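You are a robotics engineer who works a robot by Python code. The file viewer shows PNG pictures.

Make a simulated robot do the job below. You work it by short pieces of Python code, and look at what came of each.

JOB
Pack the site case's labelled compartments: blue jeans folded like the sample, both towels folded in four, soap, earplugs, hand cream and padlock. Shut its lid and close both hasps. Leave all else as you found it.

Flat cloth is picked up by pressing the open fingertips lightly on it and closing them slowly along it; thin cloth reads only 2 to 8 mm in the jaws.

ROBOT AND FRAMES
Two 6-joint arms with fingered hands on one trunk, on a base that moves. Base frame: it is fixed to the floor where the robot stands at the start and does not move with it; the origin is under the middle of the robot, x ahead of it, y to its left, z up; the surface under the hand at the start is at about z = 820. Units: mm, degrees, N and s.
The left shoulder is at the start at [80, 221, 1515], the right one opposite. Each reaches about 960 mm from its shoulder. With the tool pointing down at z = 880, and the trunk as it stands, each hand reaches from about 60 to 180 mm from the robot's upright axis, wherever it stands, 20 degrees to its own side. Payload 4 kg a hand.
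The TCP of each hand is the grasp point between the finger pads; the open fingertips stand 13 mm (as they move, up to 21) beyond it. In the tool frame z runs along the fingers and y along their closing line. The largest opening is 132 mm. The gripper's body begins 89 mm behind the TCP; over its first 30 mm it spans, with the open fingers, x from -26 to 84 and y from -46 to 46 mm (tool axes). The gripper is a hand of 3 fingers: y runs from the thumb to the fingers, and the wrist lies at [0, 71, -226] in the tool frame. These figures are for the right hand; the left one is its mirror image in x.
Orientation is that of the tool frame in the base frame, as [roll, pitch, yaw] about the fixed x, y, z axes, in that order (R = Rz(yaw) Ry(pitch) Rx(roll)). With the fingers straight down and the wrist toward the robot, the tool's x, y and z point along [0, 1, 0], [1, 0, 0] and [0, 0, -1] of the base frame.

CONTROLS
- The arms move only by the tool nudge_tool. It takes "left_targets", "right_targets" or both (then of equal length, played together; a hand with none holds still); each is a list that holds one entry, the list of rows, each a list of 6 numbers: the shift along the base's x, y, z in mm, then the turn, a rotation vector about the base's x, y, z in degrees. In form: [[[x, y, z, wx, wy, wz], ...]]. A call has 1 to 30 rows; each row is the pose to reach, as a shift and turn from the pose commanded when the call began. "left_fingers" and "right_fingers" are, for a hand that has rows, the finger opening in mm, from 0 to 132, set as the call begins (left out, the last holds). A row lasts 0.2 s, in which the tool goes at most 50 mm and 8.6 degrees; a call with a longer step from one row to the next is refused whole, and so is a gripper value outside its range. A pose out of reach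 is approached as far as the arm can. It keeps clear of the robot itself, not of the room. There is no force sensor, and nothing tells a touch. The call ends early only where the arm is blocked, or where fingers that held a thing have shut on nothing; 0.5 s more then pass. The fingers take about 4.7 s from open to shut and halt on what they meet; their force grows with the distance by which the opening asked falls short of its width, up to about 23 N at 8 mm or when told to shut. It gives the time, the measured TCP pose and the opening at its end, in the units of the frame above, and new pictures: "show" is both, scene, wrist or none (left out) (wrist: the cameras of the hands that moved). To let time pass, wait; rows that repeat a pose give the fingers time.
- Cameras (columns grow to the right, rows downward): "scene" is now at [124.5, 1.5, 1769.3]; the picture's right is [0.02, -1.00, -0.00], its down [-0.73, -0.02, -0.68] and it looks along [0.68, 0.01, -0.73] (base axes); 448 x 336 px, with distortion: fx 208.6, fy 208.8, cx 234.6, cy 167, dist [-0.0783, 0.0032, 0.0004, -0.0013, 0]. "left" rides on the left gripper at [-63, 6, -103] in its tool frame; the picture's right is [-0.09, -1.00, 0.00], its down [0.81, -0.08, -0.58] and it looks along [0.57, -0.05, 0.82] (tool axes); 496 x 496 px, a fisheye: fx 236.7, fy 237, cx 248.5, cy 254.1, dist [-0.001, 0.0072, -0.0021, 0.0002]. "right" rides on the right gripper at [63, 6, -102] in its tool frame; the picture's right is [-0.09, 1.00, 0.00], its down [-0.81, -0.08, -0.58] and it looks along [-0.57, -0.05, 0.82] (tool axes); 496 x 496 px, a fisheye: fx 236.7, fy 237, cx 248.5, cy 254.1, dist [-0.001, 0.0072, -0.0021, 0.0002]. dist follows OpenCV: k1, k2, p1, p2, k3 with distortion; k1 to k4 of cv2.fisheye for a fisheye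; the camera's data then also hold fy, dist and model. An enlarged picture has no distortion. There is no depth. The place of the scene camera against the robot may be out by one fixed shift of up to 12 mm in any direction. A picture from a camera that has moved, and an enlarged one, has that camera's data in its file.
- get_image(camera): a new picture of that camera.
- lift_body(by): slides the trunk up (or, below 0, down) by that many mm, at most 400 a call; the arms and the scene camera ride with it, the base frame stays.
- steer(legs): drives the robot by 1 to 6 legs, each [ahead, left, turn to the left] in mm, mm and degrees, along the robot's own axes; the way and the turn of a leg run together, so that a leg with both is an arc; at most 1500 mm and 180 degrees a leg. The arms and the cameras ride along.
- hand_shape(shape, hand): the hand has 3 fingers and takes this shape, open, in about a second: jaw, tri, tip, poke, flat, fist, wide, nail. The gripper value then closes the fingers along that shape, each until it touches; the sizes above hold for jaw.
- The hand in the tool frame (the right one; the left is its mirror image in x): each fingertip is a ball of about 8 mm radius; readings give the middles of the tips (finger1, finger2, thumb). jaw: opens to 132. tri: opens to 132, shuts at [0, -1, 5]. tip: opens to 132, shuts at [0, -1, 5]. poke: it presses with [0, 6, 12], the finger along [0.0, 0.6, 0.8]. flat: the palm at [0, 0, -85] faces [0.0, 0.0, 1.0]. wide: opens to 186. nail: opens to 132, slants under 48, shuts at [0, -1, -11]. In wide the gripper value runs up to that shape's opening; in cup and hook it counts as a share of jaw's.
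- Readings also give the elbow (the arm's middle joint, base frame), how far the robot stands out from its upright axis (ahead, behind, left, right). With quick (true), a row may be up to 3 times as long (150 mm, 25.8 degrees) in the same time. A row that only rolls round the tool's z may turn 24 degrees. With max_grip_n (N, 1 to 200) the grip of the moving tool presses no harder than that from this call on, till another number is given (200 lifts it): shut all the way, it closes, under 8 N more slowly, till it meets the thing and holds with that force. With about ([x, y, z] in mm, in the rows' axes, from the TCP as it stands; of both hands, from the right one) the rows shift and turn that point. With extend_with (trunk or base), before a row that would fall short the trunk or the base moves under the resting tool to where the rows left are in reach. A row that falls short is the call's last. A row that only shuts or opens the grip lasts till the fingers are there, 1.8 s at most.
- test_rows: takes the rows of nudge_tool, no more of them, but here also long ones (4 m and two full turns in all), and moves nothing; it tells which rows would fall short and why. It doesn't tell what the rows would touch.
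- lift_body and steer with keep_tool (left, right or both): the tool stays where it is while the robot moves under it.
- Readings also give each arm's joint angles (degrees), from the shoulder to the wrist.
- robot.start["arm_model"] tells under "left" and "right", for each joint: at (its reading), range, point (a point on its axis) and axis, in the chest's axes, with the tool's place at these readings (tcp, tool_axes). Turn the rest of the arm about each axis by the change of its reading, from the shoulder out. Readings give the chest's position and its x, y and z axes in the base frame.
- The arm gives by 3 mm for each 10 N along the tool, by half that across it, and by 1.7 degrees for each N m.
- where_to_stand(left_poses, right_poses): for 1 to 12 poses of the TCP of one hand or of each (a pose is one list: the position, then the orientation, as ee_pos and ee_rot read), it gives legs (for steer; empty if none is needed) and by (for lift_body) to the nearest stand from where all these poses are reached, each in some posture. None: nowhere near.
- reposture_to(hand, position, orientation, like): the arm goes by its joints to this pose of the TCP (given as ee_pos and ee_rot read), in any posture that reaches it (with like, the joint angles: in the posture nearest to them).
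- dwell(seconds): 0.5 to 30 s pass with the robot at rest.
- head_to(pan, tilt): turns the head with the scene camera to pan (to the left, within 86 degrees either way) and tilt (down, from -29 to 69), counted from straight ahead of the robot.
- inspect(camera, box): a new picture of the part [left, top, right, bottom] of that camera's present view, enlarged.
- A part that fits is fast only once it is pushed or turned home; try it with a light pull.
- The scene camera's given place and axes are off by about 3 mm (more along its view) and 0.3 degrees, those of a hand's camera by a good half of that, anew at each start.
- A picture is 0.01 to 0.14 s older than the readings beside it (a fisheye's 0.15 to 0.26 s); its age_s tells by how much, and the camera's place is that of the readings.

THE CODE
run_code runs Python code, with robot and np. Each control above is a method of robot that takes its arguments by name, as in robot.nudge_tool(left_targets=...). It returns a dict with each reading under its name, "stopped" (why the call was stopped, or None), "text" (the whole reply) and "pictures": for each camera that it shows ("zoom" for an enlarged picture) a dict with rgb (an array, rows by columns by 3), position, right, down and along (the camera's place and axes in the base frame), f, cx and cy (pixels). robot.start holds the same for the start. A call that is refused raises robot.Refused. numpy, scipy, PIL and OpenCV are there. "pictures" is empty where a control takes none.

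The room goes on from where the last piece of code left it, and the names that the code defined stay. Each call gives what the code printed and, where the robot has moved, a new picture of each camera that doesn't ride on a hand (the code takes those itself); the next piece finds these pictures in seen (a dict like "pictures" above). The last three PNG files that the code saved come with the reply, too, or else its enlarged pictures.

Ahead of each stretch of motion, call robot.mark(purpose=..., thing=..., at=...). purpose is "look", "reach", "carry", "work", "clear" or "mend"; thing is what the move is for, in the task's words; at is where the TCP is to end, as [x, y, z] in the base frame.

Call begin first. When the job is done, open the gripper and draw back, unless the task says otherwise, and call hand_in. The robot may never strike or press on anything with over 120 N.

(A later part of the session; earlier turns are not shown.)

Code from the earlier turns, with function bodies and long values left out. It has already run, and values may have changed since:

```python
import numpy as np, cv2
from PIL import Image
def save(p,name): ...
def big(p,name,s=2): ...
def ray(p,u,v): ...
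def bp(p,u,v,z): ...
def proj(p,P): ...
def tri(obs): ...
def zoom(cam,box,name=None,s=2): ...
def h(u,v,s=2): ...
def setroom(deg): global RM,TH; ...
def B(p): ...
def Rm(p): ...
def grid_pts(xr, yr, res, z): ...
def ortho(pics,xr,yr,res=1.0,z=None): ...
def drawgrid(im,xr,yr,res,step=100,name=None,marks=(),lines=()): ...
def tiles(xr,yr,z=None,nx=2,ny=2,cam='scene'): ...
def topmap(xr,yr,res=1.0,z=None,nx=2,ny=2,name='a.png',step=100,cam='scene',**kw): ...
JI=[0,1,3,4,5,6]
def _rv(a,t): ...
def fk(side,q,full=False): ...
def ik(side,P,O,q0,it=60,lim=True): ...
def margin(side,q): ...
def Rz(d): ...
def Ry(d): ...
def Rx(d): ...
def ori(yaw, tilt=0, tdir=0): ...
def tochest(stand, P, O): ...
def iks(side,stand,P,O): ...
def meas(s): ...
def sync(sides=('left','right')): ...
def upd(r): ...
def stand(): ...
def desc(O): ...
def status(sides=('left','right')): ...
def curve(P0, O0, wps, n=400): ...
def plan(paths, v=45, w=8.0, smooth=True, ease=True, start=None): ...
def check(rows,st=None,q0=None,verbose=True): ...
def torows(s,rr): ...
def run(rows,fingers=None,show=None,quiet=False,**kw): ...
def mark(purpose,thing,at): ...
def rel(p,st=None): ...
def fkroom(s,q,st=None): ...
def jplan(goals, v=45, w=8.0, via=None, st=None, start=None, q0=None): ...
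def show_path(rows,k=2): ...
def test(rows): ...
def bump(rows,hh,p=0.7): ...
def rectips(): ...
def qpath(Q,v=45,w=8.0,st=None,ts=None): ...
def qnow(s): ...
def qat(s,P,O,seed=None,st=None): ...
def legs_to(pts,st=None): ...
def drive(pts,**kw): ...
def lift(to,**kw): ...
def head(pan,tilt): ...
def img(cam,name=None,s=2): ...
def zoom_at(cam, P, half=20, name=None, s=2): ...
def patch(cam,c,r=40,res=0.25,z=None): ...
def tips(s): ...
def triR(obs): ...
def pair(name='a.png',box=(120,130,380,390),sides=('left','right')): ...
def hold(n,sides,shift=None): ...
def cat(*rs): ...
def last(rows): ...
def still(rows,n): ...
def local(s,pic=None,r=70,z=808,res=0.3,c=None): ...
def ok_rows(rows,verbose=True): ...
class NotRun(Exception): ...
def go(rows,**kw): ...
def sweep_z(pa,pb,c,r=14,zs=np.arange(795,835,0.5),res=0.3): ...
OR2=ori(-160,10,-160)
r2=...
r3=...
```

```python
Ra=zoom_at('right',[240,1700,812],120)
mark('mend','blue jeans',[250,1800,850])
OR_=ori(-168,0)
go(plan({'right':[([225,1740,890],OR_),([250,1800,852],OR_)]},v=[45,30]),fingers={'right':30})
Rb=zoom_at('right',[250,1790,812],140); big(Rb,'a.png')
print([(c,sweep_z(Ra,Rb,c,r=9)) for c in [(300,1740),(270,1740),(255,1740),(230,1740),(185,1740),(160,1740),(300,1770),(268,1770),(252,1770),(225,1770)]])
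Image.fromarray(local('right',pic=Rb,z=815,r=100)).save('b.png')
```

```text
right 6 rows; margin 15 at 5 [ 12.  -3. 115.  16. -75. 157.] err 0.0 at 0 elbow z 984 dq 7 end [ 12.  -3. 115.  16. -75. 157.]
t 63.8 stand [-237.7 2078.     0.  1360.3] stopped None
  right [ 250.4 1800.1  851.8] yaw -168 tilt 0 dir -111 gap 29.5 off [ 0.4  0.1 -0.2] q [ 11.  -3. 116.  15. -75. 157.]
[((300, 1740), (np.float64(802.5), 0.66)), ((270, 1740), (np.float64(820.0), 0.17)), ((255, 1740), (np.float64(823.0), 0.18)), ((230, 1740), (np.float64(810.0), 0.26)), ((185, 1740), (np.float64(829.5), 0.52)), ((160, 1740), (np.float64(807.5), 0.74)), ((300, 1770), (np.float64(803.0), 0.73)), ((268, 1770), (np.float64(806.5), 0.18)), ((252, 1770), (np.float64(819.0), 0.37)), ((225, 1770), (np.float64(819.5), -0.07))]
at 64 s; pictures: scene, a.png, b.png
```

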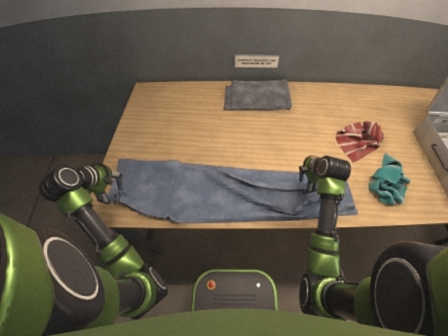

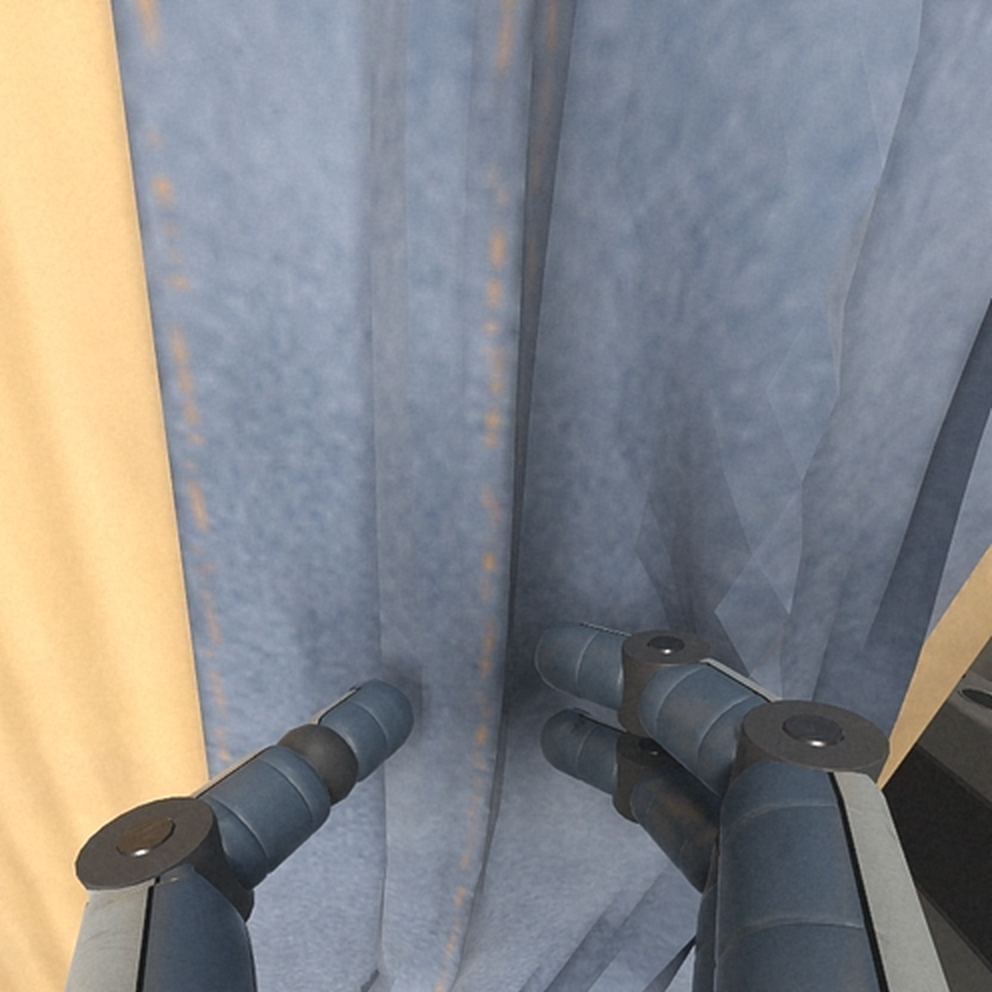

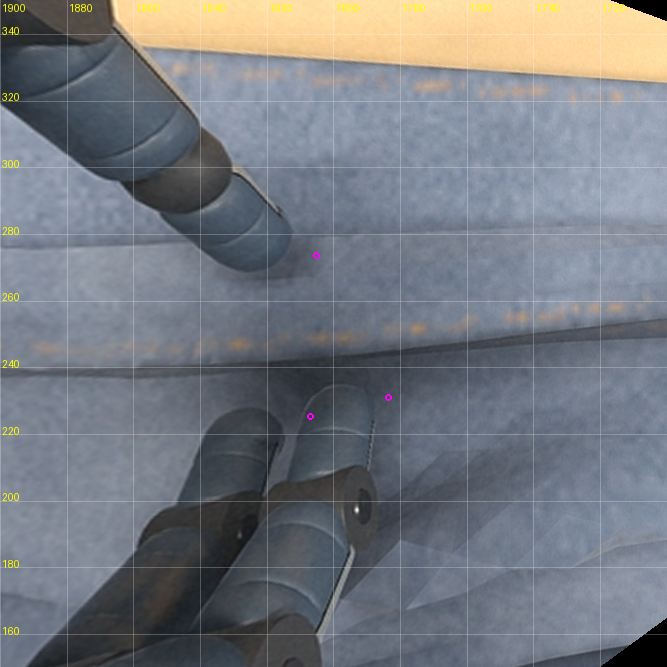

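```python
mark('mend','blue jeans',[318,1800,830])
go(plan({'right':[([252,1800,825.5],OR_)]},v=14))
go(still(hold(5,('right',),{'right':[8,0,0]}),1),fingers={'right':0}); zoom('right',(100,100,400,400),'a.png',1)
go(plan({'right':[([278,1800,842],OR_),([305,1800,842],OR_)]},v=12)); zoom('right',(60,60,440,440),'c.png',2)
PJ,im=topmap([50,550],[1500,2700],0.9,z=808,nx=1,ny=3,step=50,name='b.png')
```

```text
right 2 rows; margin 16 at 0 [ 12.  -4. 113.  16. -73. 156.] err 0.0 at 0 elbow z 984 dq 2 end [ 12.  -4. 111.  16. -71. 156.]
t 64.9 stand [-237.7 2078.     0.  1360.3] stopped None
  right [ 252.4 1800.7  825.3] yaw -168 tilt 0 dir -96 gap 29.5 off [ 0.4  0.7 -0.2] q [ 11.  -4. 112.  16. -71. 156.]
  right 6 rows; margin 16 at 4 [ 12.  -3. 110.  16. -71. 156.] err 0.0 at 0 elbow z 984 dq 1 end [ 12.  -3. 110.  16. -71. 156.]
t 66.7 stand [-237.7 2078.     0.  1360.3] stopped None
  right [ 260.1 1800.3  824.7] yaw -168 tilt 0 dir -96 gap 0.0 off [ 0.1  0.3 -0.8] q [ 11.  -3. 110.  16. -71. 156.]
  right 5 rows; margin 14 at 4 [ 10.   4. 105.  15. -72. 158.] err 0.0 at 4 elbow z 985 dq 2 end [ 10.   4. 105.  15. -72. 158.]
t 68.8 stand [-237.7 2078.     0.  1360.3] stopped None
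  right [ 304.8 1800.6  841.5] yaw -168 tilt 0 dir -111 gap 0.0 off [-0.2  0.6 -0.5] q [ 10.   4. 105.  14. -72. 158.]
at 69 s; pictures: scene, a.png, c.png, b.png
```

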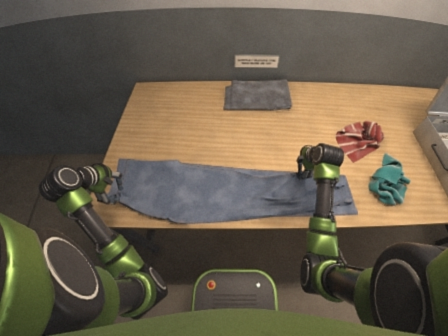

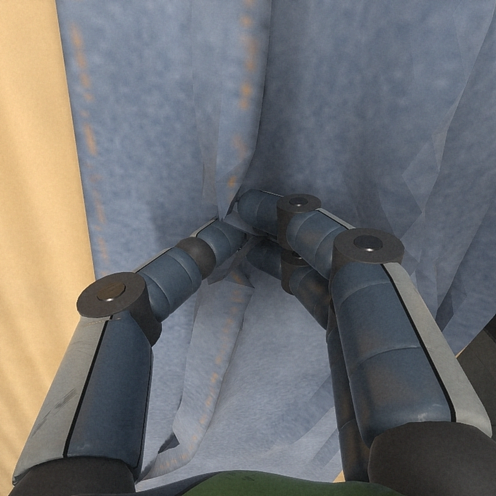

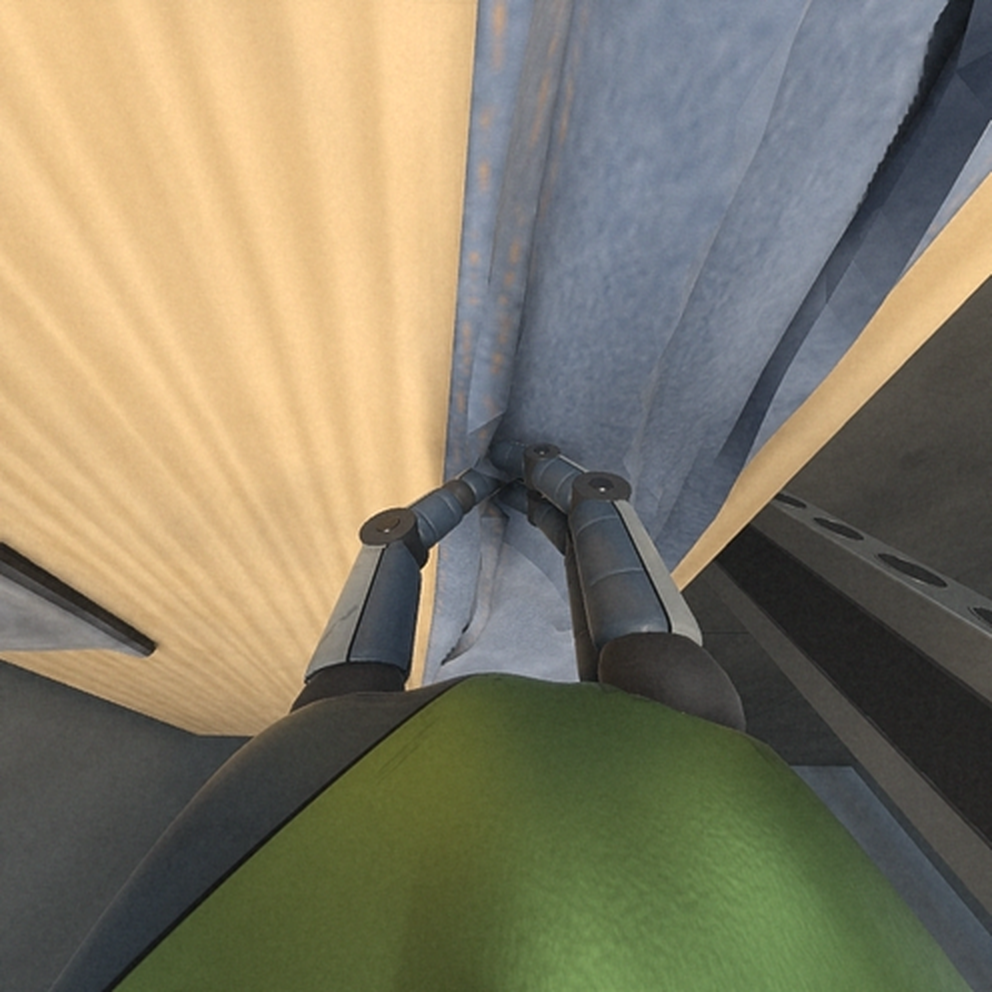

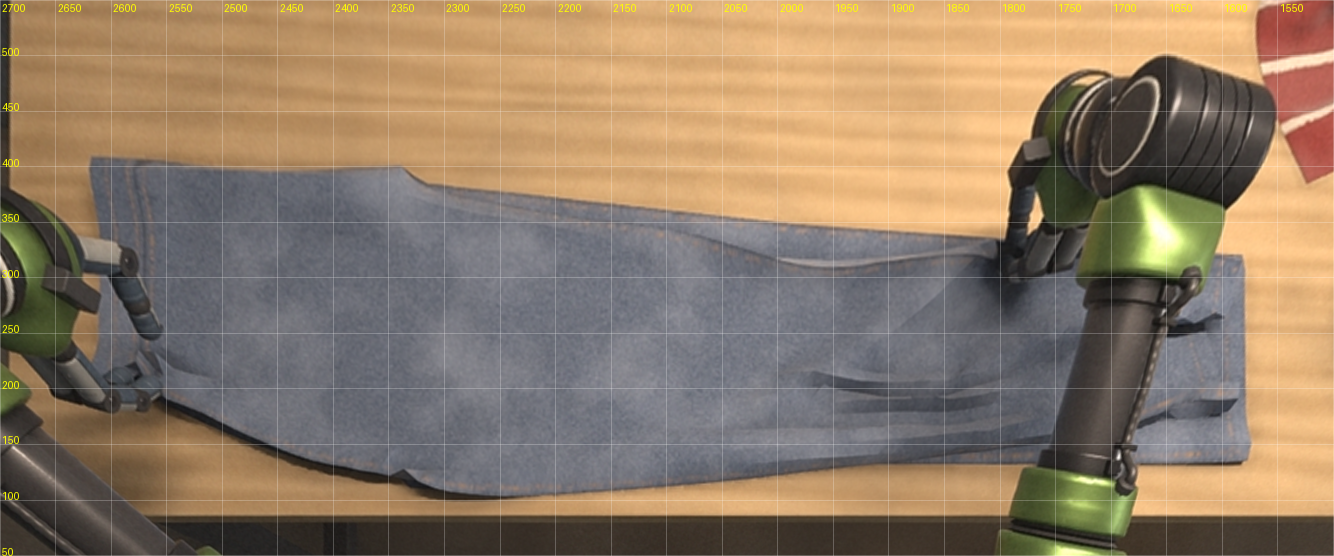

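```python
go(plan({'right':[([322,1800,828],OR_)]},v=10))
mark('clear','blue jeans',[290,1620,930])
go(plan({'right':[([326,1800,830],OR_),([332,1795,855],OR_),([290,1620,930],ori(-150,0))]},v=[1.6,14,45]),fingers={'right':26})
PJ,im=topmap([50,550],[1500,2700],0.9,z=808,nx=1,ny=3,step=50,name='b.png'); zoom('right',(60,60,440,440),'c.png',2);
```

```text
right 3 rows; margin 14 at 0 [ 10.   5. 103.  15. -71. 158.] err 0.0 at 0 elbow z 991 dq 2 end [ 10.   6. 100.  15. -69. 157.]
t 70.0 stand [-237.7 2078.     0.  1360.3] stopped None
  right [ 321.7 1800.5  827.8] yaw -168 tilt 0 dir -111 gap 0.0 off [-0.3  0.5 -0.2] q [  9.   6. 100.  14. -70. 158.]
  right 13 rows; margin 14 at 5 [ 10.   8. 101.  15. -72. 158.] err 0.0 at 4 elbow z 993 dq 6 end [ 35.  19. 100.  36. -98. 127.]
t 74.0 stand [-237.7 2078.     0.  1360.3] stopped None
  right [ 290.5 1620.   929.7] yaw -150 tilt 0 dir 49 gap 26.6 off [ 0.5  0.  -0.3] q [ 35.  19. 101.  37. -98. 127.]
at 74 s; pictures: scene, b.png, c.png
```

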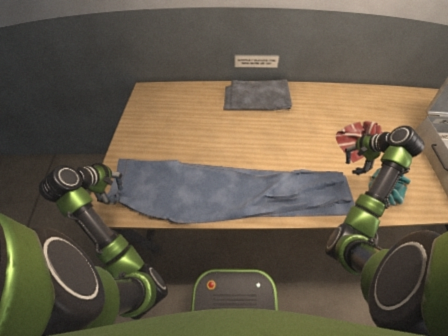

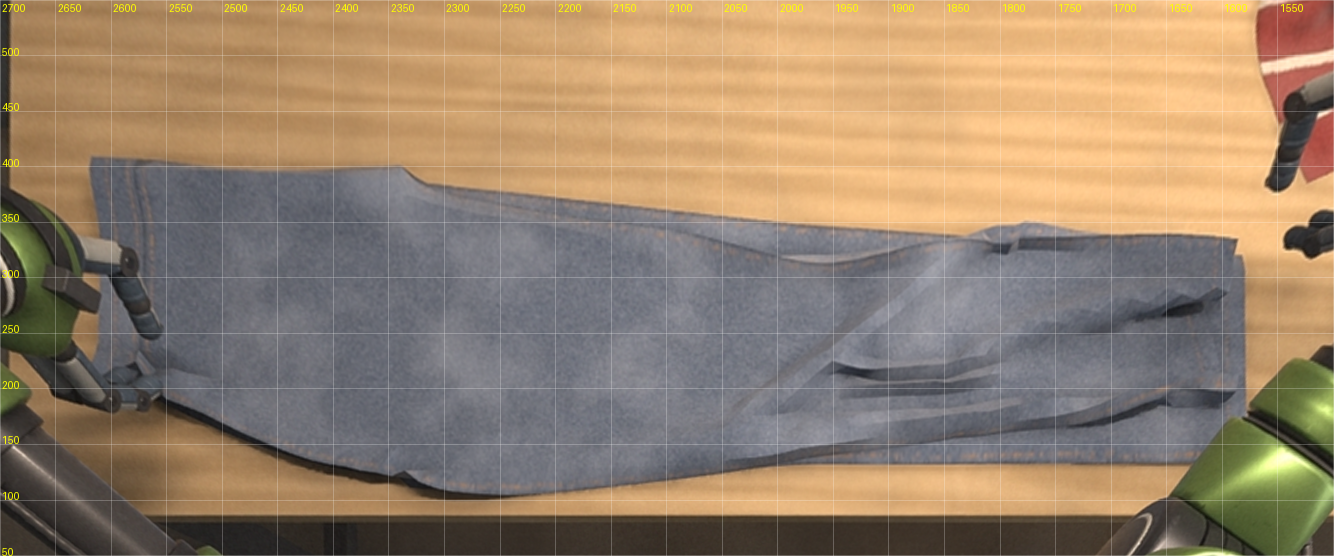

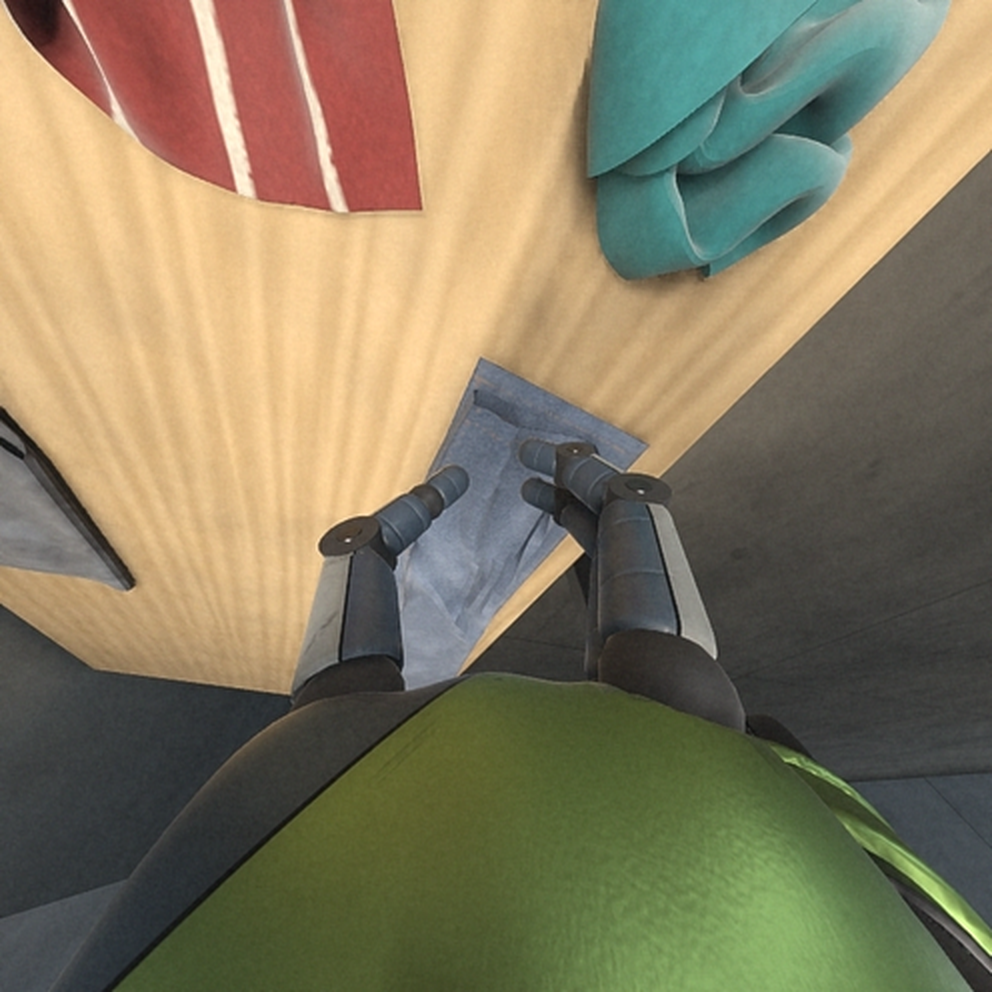

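```python
mark('mend','blue jeans',[186,1630,850])
OR_=ori(-178,0)
go(plan({'right':[([186,1630,856],OR_)]},v=35),fingers={'right':30})
Rb=zoom_at('right',[186,1630,812],110); big(Rb,'a.png')
Image.fromarray(local('right',pic=Rb,z=818,r=70)).save('b.png')
```

```text
right 4 rows; margin 20 at 0 [ 36.  14. 105.  34. -95. 131.] err 0.0 at 0 elbow z 985 dq 5 end [ 40.  -2. 114.  26. -82. 141.]
t 75.3 stand [-237.7 2078.     0.  1360.3] stopped None
  right [ 186.3 1630.   855.5] yaw -178 tilt 0 dir 29 gap 29.7 off [ 0.3 -0.  -0.5] q [ 40.  -2. 114.  26. -82. 142.]
at 75 s; pictures: scene, a.png, b.png
```

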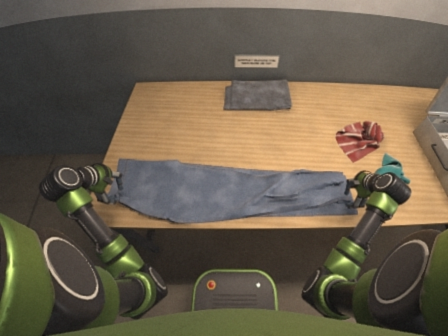

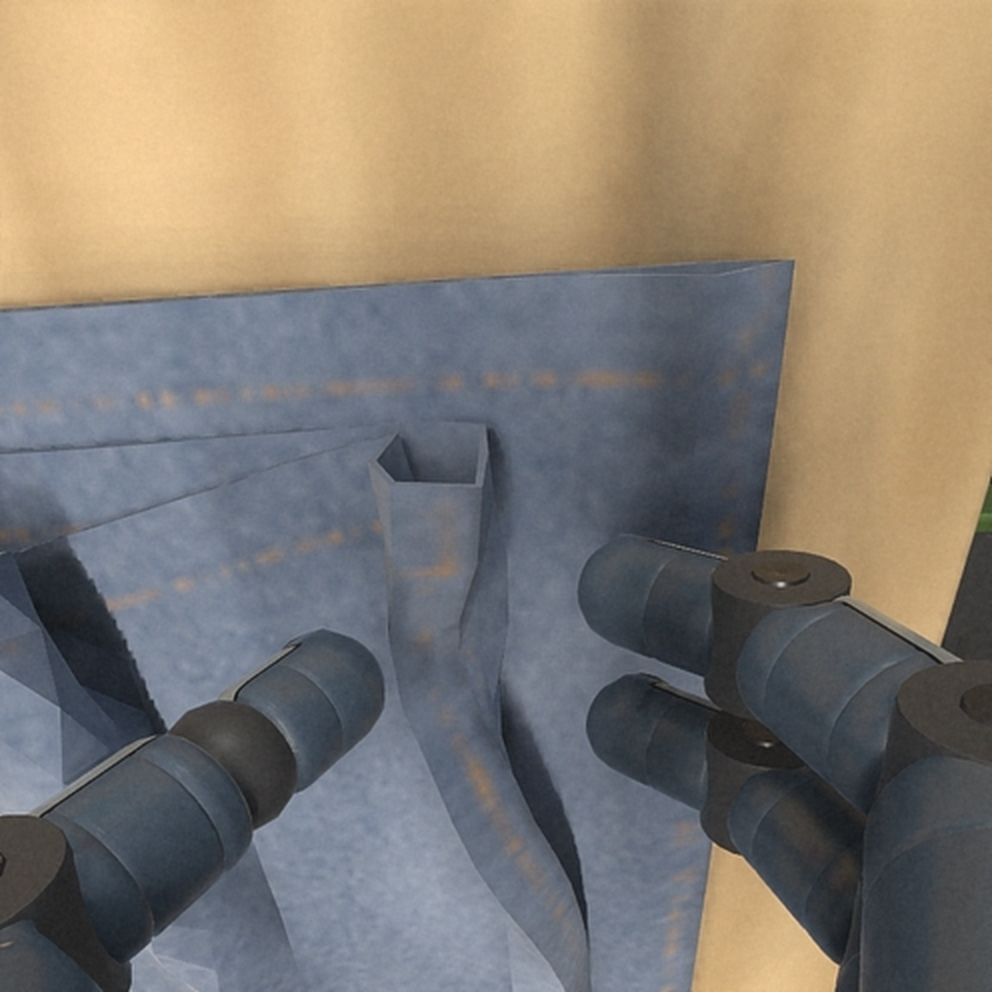

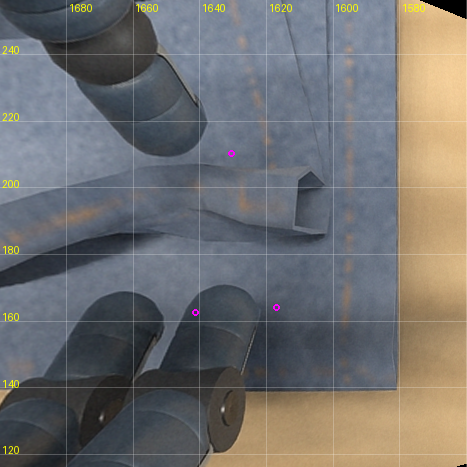

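```python
mark('mend','blue jeans',[142,1614,828])
go(plan({'right':[([194,1628,827],OR_)]},v=15))
go(hold(5,('right',)),fingers={'right':0}); zoom('right',(100,100,400,400),'a.png',1)
go(plan({'right':[([175,1620,838],OR_),([142,1614,828],OR_)]},v=12))
Rb=zoom_at('right',[186,1630,812],150); big(Rb,'c.png')
PJ,im=topmap([50,550],[1500,2700],0.9,z=808,nx=1,ny=3,step=50,name='b.png')
```

```text
right 3 rows; margin 31 at 0 [ 40.  -2. 112.  26. -80. 141.] err 0.0 at 0 elbow z 985 dq 2 end [ 39.  -2. 109.  26. -77. 140.]
t 76.5 stand [-237.7 2078.     0.  1360.3] stopped None
  right [ 194.9 1628.1  826.4] yaw -178 tilt 0 dir 47 gap 29.7 off [ 0.9  0.1 -0.6] q [ 39.  -2. 109.  26. -77. 140.]
  right 5 rows; margin 32 at 0 [ 39.  -2. 109.  26. -77. 140.] err 0.0 at 0 elbow z 985 dq 0 end [ 39.  -2. 109.  26. -77. 140.]
t 79.3 stand [-237.7 2078.     0.  1360.3] stopped None
  right [ 194.6 1628.3  826.5] yaw -178 tilt 0 dir 47 gap 0.0 off [ 0.6  0.3 -0.5] q [ 39.  -2. 110.  26. -77. 140.]
  right 5 rows; margin 33 at 0 [ 41.  -2. 111.  26. -79. 139.] err 0.0 at 4 elbow z 984 dq 2 end [ 47.  -6. 114.  29. -81. 133.]
t 80.8 stand [-237.7 2078.     0.  1360.3] stopped None
  right [ 142.8 1614.   827.5] yaw -178 tilt 0 dir 47 gap 0.0 off [ 0.8  0.  -0.5] q [ 47.  -6. 114.  30. -80. 133.]
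at 81 s; pictures: scene, a.png, c.png, b.png
```

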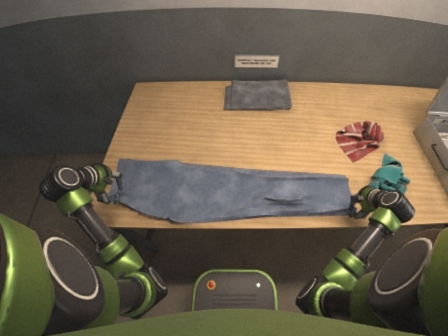

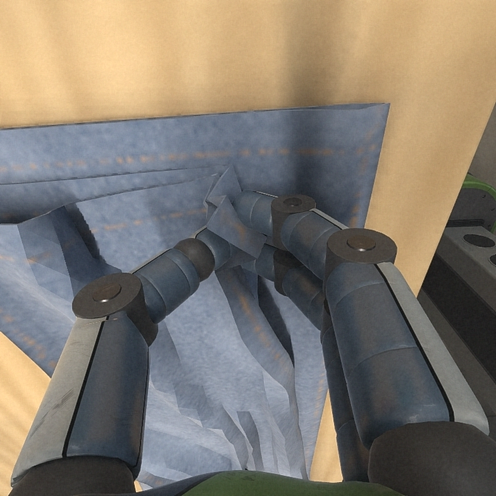

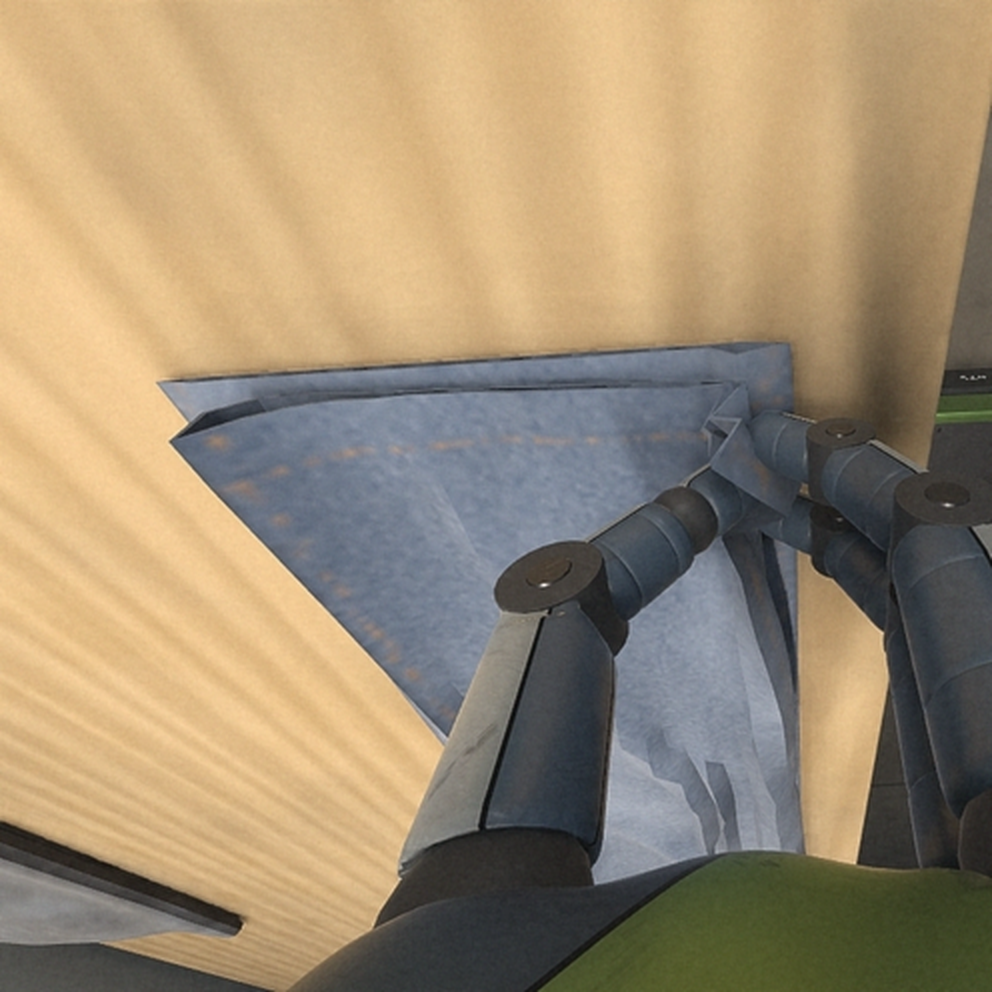

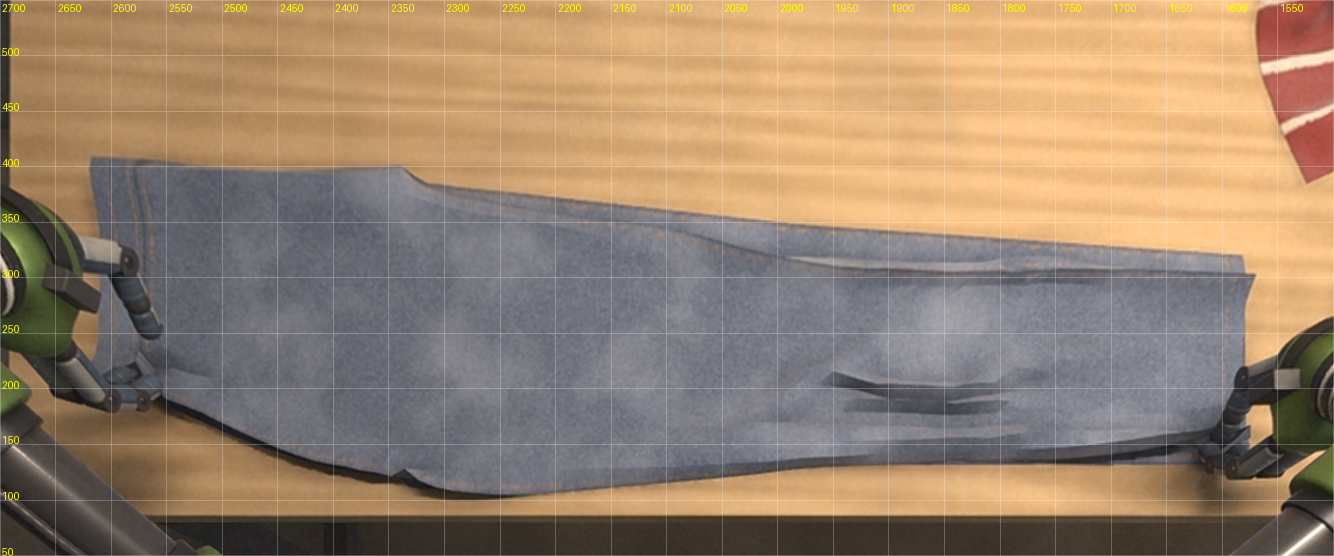

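```python
QL=[10,10,0,100,30,-85,120]; QR=[-10,10,0,100,-30,-85,-120]
def segd(p1,q1,p2,q2):
    t=np.linspace(0,1,12)[:,None]; A=p1+(q1-p1)*t; Bq=p2+(q2-p2)*t
    return np.linalg.norm(A[:,None]-Bq[None],axis=2).min()
def armpts(s,q):
    P,O,pts,axs=fk(s,q,True); return [pts[1],pts[2],pts[4],P-O[:,2]*110,P]
def armgap(ql,qr):
    a=armpts('left',ql);b=armpts('right',qr)
    return min(segd(a[i],a[i+1],b[j],b[j+1]) for i in range(3) for j in range(3))
def evalpose(st,PL,OL,PR,OR,ql=QL,qr=QR,pr=True):
    ql,el=ik('left',*tochest(st,PL,OL),ql,it=150); qr,er=ik('right',*tochest(st,PR,OR),qr,it=150)
    if pr: print(np.array(st),'L',ql[JI].round(),'e%.0f'%el,'R',qr[JI].round(),'e%.0f'%er,'gap %.0f'%armgap(ql,qr))
    return ql,qr,max(el,er)
for hd_,X,Y in [(-45,-190,1960),(-40,-230,1930),(-30,-250,1850),(-55,-130,2030)]:
    st=(X,Y,hd_,1360)
    evalpose(st,[295,1607,815],ori(90,5,90),[160,1607,815],ori(90,5,90))
    evalpose(st,[295,1720,1050],ori(90,10,-90),[160,1720,1050],ori(90,10,-90))
    st=(X,Y+470,hd_,1360)
    evalpose(st,[295,2205,835],ori(90,35,-90),[160,2205,835],ori(90,35,-90)); print()
```

```text
[-190 1960  -45 1360] L [-11.  17.  85.  20. -73. 145.] e0 R [ -34.   12.   91.  -34.  -95. -107.] e0 gap 113
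[-190 1960  -45 1360] L [   5.   14.  130.   37. -103.  153.] e0 R [ -55.   26.  111.  -65. -115. -125.] e49 gap 113
[-190 2430  -45 1360] L [ 18. -12. 107.  71. -66. 103.] e0 R [ -66.   16.   75.  -74. -111.  -85.] e0 gap 61

[-230 1930  -40 1360] L [-10.  20.  80.  22. -73. 139.] e0 R [ -34.   15.   88.  -35.  -97. -102.] e0 gap 105
[-230 1930  -40 1360] L [   6.   18.  124.   41. -104.  148.] e0 R [ -54.   29.  105.  -66. -115. -121.] e57 gap 106
[-230 2400  -40 1360] L [ 19.  -5. 101.  72. -71. 102.] e0 R [ -64.   22.   66.  -73. -113.  -82.] e0 gap 49

[-250 1850  -30 1360] L [-13.  19.  81.  25. -76. 133.] e0 R [ -35.   12.   92.  -36. -104.  -94.] e0 gap 93
[-250 1850  -30 1360] L [   5.   19.  121.   46. -107.  143.] e0 R [ -56.   31.  102.  -71. -115. -116.] e94 gap 93
[-250 2320  -30 1360] L [ 18.  -1.  96.  74. -80.  99.] e0 R [ -64.   28.   58.  -69. -115.  -75.] e31 gap 29

[-130 2030  -55 1360] L [-10.  15.  87.  15. -71. 154.] e0 R [ -32.   13.   90.  -32.  -88. -116.] e0 gap 123
[-130 2030  -55 1360] L [   2.   11.  135.   28. -101.  160.] e0 R [ -54.   22.  117.  -60. -115. -132.] e18 gap 123
[-130 2500  -55 1360] L [ 14. -18. 112.  67. -53. 107.] e0 R [ -66.    8.   86.  -75. -102.  -91.] e0 gap 88
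at 81 s; pictures: none, as the robot has not moved
```

```python
QLm=[-20,10,0,100,30,-85,60]; QRm=[-20,10,0,100,30,-85,60]
for cz in [1450,1520]:
  for X,dY in [(-238,0),(-238,120),(-238,-120),(-320,0)]:
    for far in 'LR':
        xl,xr=(295,158) if far=='L' else (158,295)
        print('far',far)
        st=(X,1607+dY,0,cz)
        evalpose(st,[xl,1607,815],ori(90,5,90),[xr,1607,815],ori(-90,5,90),QLm,QRm)
        evalpose(st,[xl,1607,1050],ori(90,25,0),[xr,1607,1050],ori(-90,25,0),QLm,QRm)
```

```text
far L
[-238 1607    0 1450] L [-21.  17.  70.  34. -76. 105.] e0 R [-22.  -6.  95.  43. -74. 106.] e0 gap 137
[-238 1607    0 1450] L [-23.   8. 118.  28. -88. 112.] e0 R [-34. -10. 137.  21. -86. 121.] e0 gap 119
far R
[-238 1607    0 1450] L [-28.  -3.  95.  32. -76. 115.] e0 R [-16.  15.  70.  45. -75.  98.] e0 gap 137
[-238 1607    0 1450] L [-34. -10. 137.  21. -86. 121.] e0 R [-23.   8. 118.  28. -88. 112.] e0 gap 118
far L
[-238 1727    0 1450] L [-33.  28.  53.  33. -64. 113.] e0 R [ -2.  -9.  99.  45. -88.  91.] e0 gap 137
[-238 1727    0 1450] L [-37.  16. 106.  19. -80. 122.] e0 R [ -8. -17. 143.  37. -95. 102.] e0 gap 128
far R
[-238 1727    0 1450] L [-42.   8.  82.  27. -67. 127.] e0 R [ -1.  12.  74.  45. -87.  88.] e0 gap 134
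[-238 1727    0 1450] L [-51.   3. 125.   9. -82. 134.] e0 R [ -5.   4. 123.  38. -97. 101.] e0 gap 92
far L
[-238 1487    0 1450] L [ -6.  12.  76.  35. -85.  94.] e0 R [-38.   4.  85.  39. -63. 118.] e0 gap 137
[-238 1487    0 1450] L [ -5.   4. 123.  38. -97. 101.] e0 R [-50.   2. 125.   9. -82. 134.] e0 gap 92
far R
[-238 1487    0 1450] L [ -9.  -9. 101.  35. -86.  98.] e0 R [-29.  24.  57.  44. -64. 105.] e0 gap 137
[-238 1487    0 1450] L [ -8. -17. 143.  37. -95. 103.] e0 R [-37.  16. 106.  19. -80. 122.] e0 gap 128
far L
[-320 1607    0 1450] L [-18.  33.  44.  36. -69.  97.] e0 R [-18.   6.  82.  44. -76. 102.] e0 gap 137
[-320 1607    0 1450] L [-19.  18. 103.  30. -86. 107.] e0 R [-26.   1. 126.  26. -88. 115.] e0 gap 118
far R
[-320 1607    0 1450] L [-23.   8.  81.  33. -77. 109.] e0 R [-14.  32.  44.  47. -71.  90.] e0 gap 137
[-320 1607    0 1450] L [-26.   1. 126.  26. -88. 116.] e0 R [-19.  18. 103.  30. -86. 107.] e0 gap 118
far L
[-238 1607    0 1520] L [-21.  21.  51.  37. -64.  97.] e0 R [-22.  -3.  81.  46. -66.  97.] e0 gap 137
[-238 1607    0 1520] L [-23.   4. 110.  29. -78. 107.] e0 R [-34. -15. 129.  22. -73. 116.] e0 gap 128
far R
[-238 1607    0 1520] L [-28.  -1.  81.  34. -66. 108.] e0 R [-16.  20.  51.  48. -66.  87.] e0 gap 137
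[-238 1607    0 1520] L [-34. -15. 129.  22. -73. 116.] e0 R [-23.   4. 110.  29. -78. 107.] e0 gap 128
far L
[-238 1727    0 1520] L [-33.  39.  21.  41. -47.  97.] e0 R [ -2.  -7.  85.  46. -80.  83.] e0 gap 137
[-238 1727    0 1520] L [-37.  12.  99.  20. -70. 118.] e0 R [ -8. -22. 134.  37. -84.  94.] e0 gap 128
far R
[-238 1727    0 1520] L [-42.  10.  67.  31. -56. 120.] e0 R [ -1.  16.  57.  47. -77.  79.] e0 gap 137
[-238 1727    0 1520] L [-51.  -2. 117.  10. -70. 132.] e0 R [ -5.  -1. 115.  38. -87.  93.] e0 gap 106
far L
[-238 1487    0 1520] L [ -6.  15.  60.  36. -74.  87.] e0 R [-38.   7.  69.  44. -53. 109.] e0 gap 137
[-238 1487    0 1520] L [ -5.  -1. 115.  38. -87.  93.] e0 R [-51.  -2. 117.  10. -70. 132.] e0 gap 106
far R
[-238 1487    0 1520] L [ -9.  -7.  87.  36. -77.  91.] e0 R [-29.  32.  30.  53. -51.  88.] e0 gap 137
[-238 1487    0 1520] L [ -8. -22. 135.  37. -84.  94.] e0 R [-37.  12.  99.  20. -70. 118.] e0 gap 128
far L
[-320 1607    0 1520] L [-18.  49.   2.  45. -49.  78.] e18 R [-18.   9.  66.  47. -67.  92.] e0 gap 125
[-320 1607    0 1520] L [-19.  15.  96.  31. -77. 102.] e0 R [-26.  -4. 119.  27. -77. 110.] e0 gap 128
far R
[-320 1607    0 1520] L [-23.  11.  66.  35. -66. 102.] e0 R [-14.  47.   2.  57. -53.  67.] e17 gap 124
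[-320 1607    0 1520] L [-26.  -4. 119.  26. -77. 110.] e0 R [-19.  15.  96.  31. -77. 102.] e0 gap 128
at 81 s; pictures: none, as the robot has not moved
```

```python
mark('clear','blue jeans',[146,1614,850])
go(plan({'right':[([146,1614,829],OR_),([144,1614,850],OR_)]},v=[1.3,12]),fingers={'right':26})
mark('reach','blue jeans',[160,1607,880])
lift(1450)
s=stand(); y0=s[1]-73
OL=ori(90,5,90); OR_=ori(-90,5,90)
rows=plan({'left':[([290,y0+250,960],ori(125,0)),([296,y0,890],OL)],'right':[([165,y0-200,915],ori(-130,0)),([158,y0,890],OR_)]},v=45)
go(rows,fingers={'left':40,'right':40})
PJ,im=topmap([50,550],[1500,2700],0.9,z=808,nx=1,ny=3,step=50,name='b.png')
```

```text
right 5 rows; margin 31 at 4 [ 47.  -5. 116.  29. -84. 135.] err 0.0 at 0 elbow z 984 dq 2 end [ 47.  -5. 116.  29. -84. 135.]
t 82.4 stand [-237.7 2078.     0.  1360.3] stopped None
  right [ 144.7 1614.2  849.4] yaw -178 tilt 0 dir 47 gap 26.2 off [ 0.7  0.2 -0.6] q [ 46.  -5. 117.  29. -84. 136.]
t 84.0 stand [-237.7 2078.     0.  1450. ] stopped None
  left [ 170.5 2499.9 1019.2] yaw 165 tilt 3 dir -3 gap 24.4 off [0. 0. 0.] q [ 42.  -1. 126.  35. -96. 136.]
  right [ 144.4 1614.2  938.7] yaw -178 tilt 0 dir 66 gap 26.2 off [0. 0. 0.] q [ 46.  -5. 117.  29. -84. 136.]
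  left 12 rows; margin 20 at 0 [ 34.  -1. 124.  34. -95. 136.] err 0.0 at 11 elbow z 1075 dq 8 end [-28.  21.  76.  31. -80. 117.]
  right 12 rows; margin 23 at 7 [ 12. -12. 118.  40. -92. 112.] err 0.0 at 11 elbow z 1074 dq 6 end [-10.  -9. 111.  44. -91. 106.]
t 87.1 stand [-237.7 2078.     0.  1449.9] stopped None
  left [ 295.2 2004.7  890.1] yaw 90 tilt 5 dir 88 gap 39.4 off [-0.8 -0.3  0.1] q [-28.  21.  77.  31. -81. 118.]
  right [ 158.  2005.1  890.3] yaw -90 tilt 5 dir 84 gap 39.6 off [-0.   0.1  0.3] q [-11.  -9. 111.  44. -91. 106.]
at 87 s; pictures: scene, b.png
```

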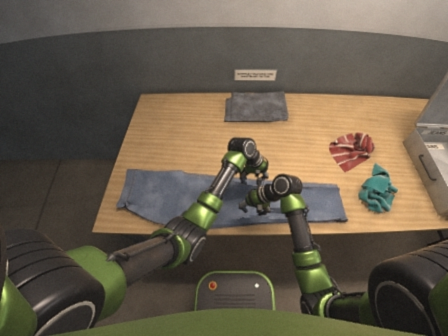

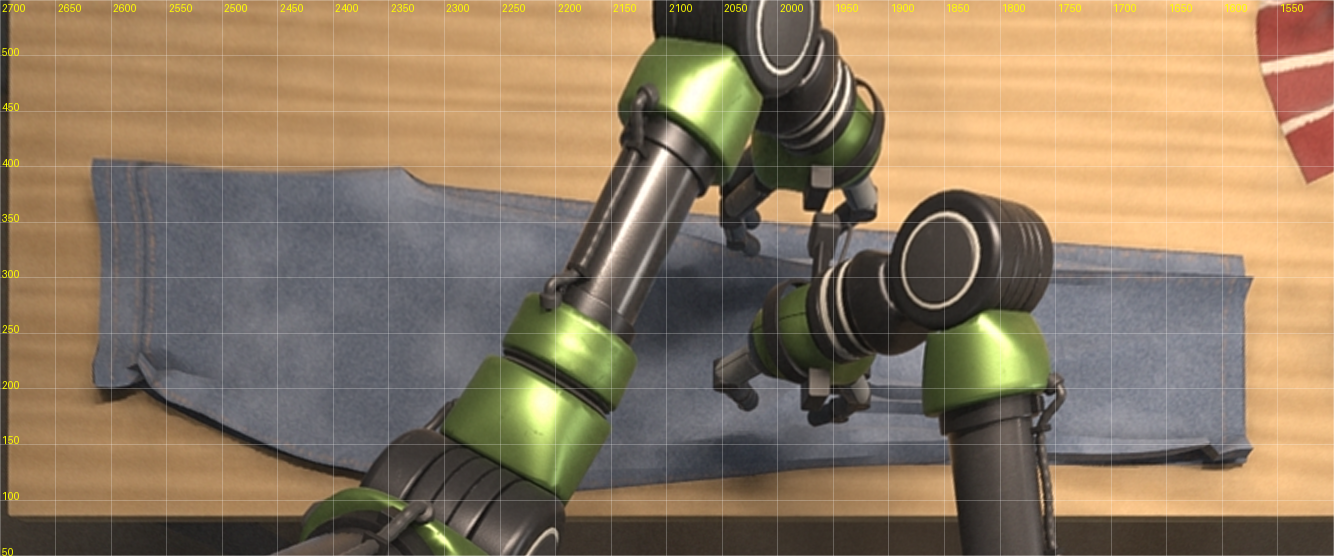

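```python
mark('reach','blue jeans',[156,1607,845])
s=stand(); drive([(s[0],s[1]-396,0)])
go(plan({'left':[([284,1606,848],OL)],'right':[([155,1606,848],OR_)]},v=25))
pair('a.png',(100,100,400,400))
Image.fromarray(np.hstack([local('left',z=806),local('right',z=806)])).save('b.png')
```

```text
t 89.8 stand [-241.6 1679.3    0.1 1449.9] stopped None
  left [ 294.4 1608.2  890.2] yaw 90 tilt 5 dir 88 gap 39.4 off [0. 0. 0.] q [-28.  21.  77.  31. -81. 118.]
  right [ 157.  1608.6  890.8] yaw -90 tilt 5 dir 85 gap 39.6 off [0. 0. 0.] q [-11.  -9. 112.  44. -91. 106.]
  left 2 rows; margin 37 at 0 [-28.  21.  73.  31. -78. 116.] err 0.0 at 0 elbow z 1113 dq 4 end [-29.  21.  70.  32. -75. 114.]
  right 2 rows; margin 26 at 0 [-10.  -9. 107.  44. -89. 103.] err 0.0 at 0 elbow z 1074 dq 4 end [-10.  -9. 104.  44. -86. 101.]
t 91.5 stand [-241.5 1679.1    0.1 1449.9] stopped None
  left [ 284.  1604.8  847.9] yaw 90 tilt 5 dir 88 gap 39.4 off [-0.  -1.2 -0.1] q [-29.  20.  72.  31. -75. 115.]
  right [ 154.9 1605.4  848.4] yaw -90 tilt 5 dir 86 gap 39.6 off [-0.1 -0.6  0.4] q [-11. -10. 105.  44. -86. 101.]
at 92 s; pictures: scene, a.png, b.png
```

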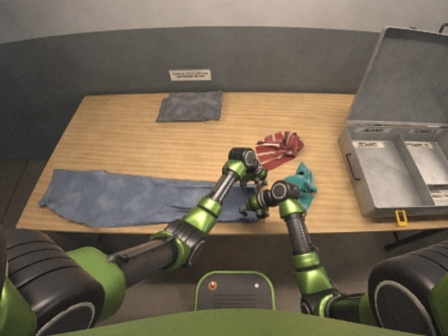

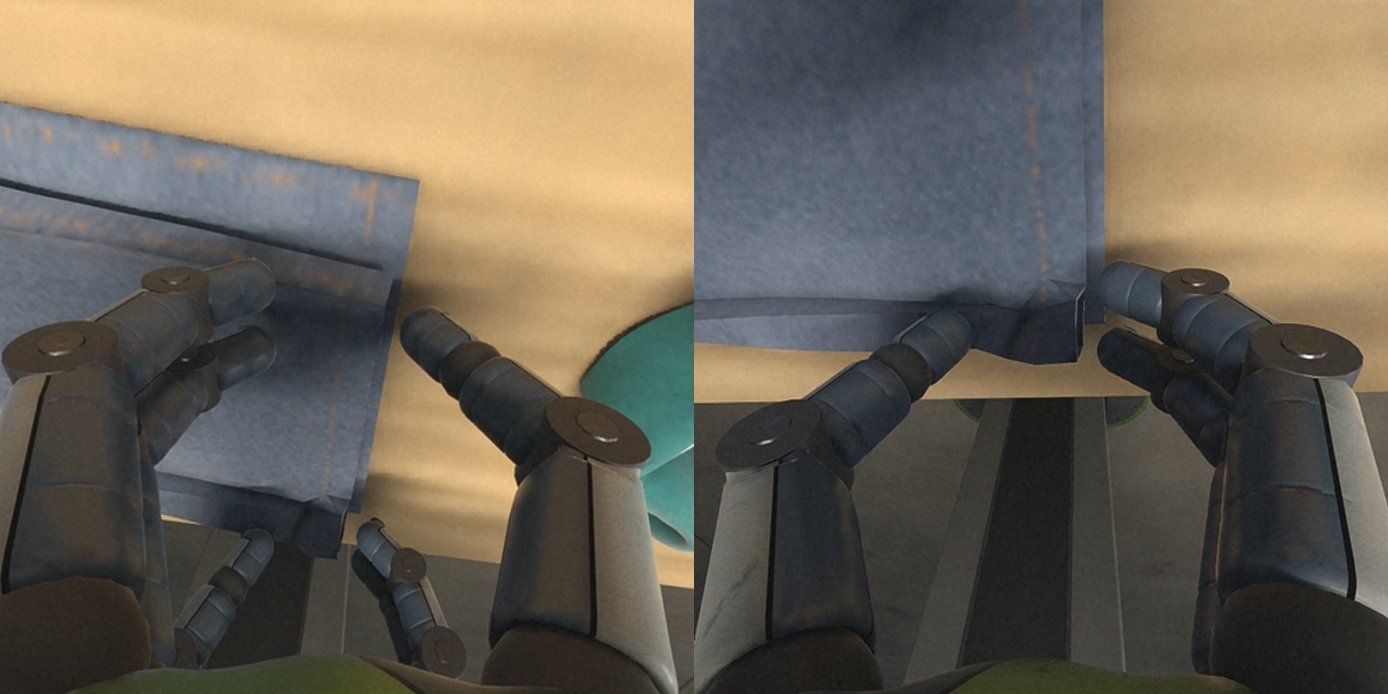

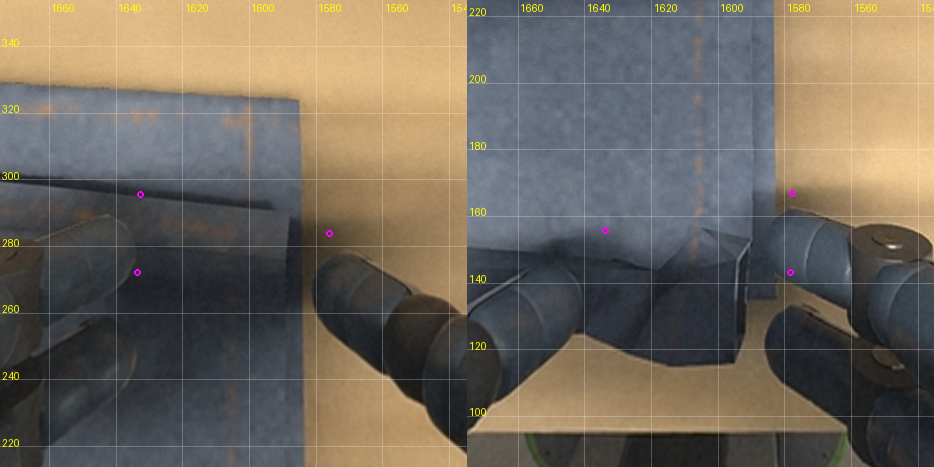

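```python
mark('reach','blue jeans',[156,1632,814])
go(plan({'left':[([283,1610,813.5],OL)],'right':[([155,1609,813.5],OR_)]},v=12),fingers={'left':52,'right':52})
go(still(hold(9,('left','right'),{'left':[0,22,0.5],'right':[0,22,0.5]}),1),fingers={'left':0,'right':0}); pair();
```

```text
left 3 rows; margin 42 at 0 [-29.  21.  68.  32. -73. 113.] err 0.0 at 0 elbow z 1113 dq 4 end [-28.  21.  63.  33. -70. 111.]
  right 3 rows; margin 30 at 0 [-10.  -9. 102.  44. -85. 100.] err 0.0 at 0 elbow z 1074 dq 3 end [-11.  -9.  98.  45. -82.  97.]
t 92.7 stand [-241.5 1679.1    0.1 1450.2] stopped None
  left [ 282.9 1608.3  816.9] yaw 90 tilt 5 dir 88 gap 51.0 off [-0.1 -1.7  3.4] q [-28.  20.  66.  32. -70. 112.]
  right [ 155.  1608.1  816.6] yaw -90 tilt 5 dir 86 gap 51.5 off [ 0.  -0.9  3.1] q [-11.  -9.  99.  44. -82.  98.]
  left 10 rows; margin 43 at 8 [-26.  19.  66.  33. -72. 109.] err 0.0 at 1 elbow z 1109 dq 2 end [-26.  19.  66.  33. -72. 109.]
  right 10 rows; margin 33 at 0 [-11.  -9.  98.  45. -82.  97.] err 0.0 at 0 elbow z 1074 dq 1 end [-14.  -8.  97.  44. -79. 100.]
t 95.4 stand [-241.6 1679.2    0.1 1450. ] stopped None
  left [ 283.6 1632.   818.6] yaw 90 tilt 5 dir 88 gap 3.7 off [0.6 0.  4.6] q [-26.  18.  69.  32. -73. 110.]
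  right [ 155.5 1630.9  816.1] yaw -90 tilt 5 dir 87 gap 12.1 off [ 0.5 -0.1  2.1] q [-15.  -8.  98.  44. -79. 100.]
at 95 s; pictures: scene, a.png
```

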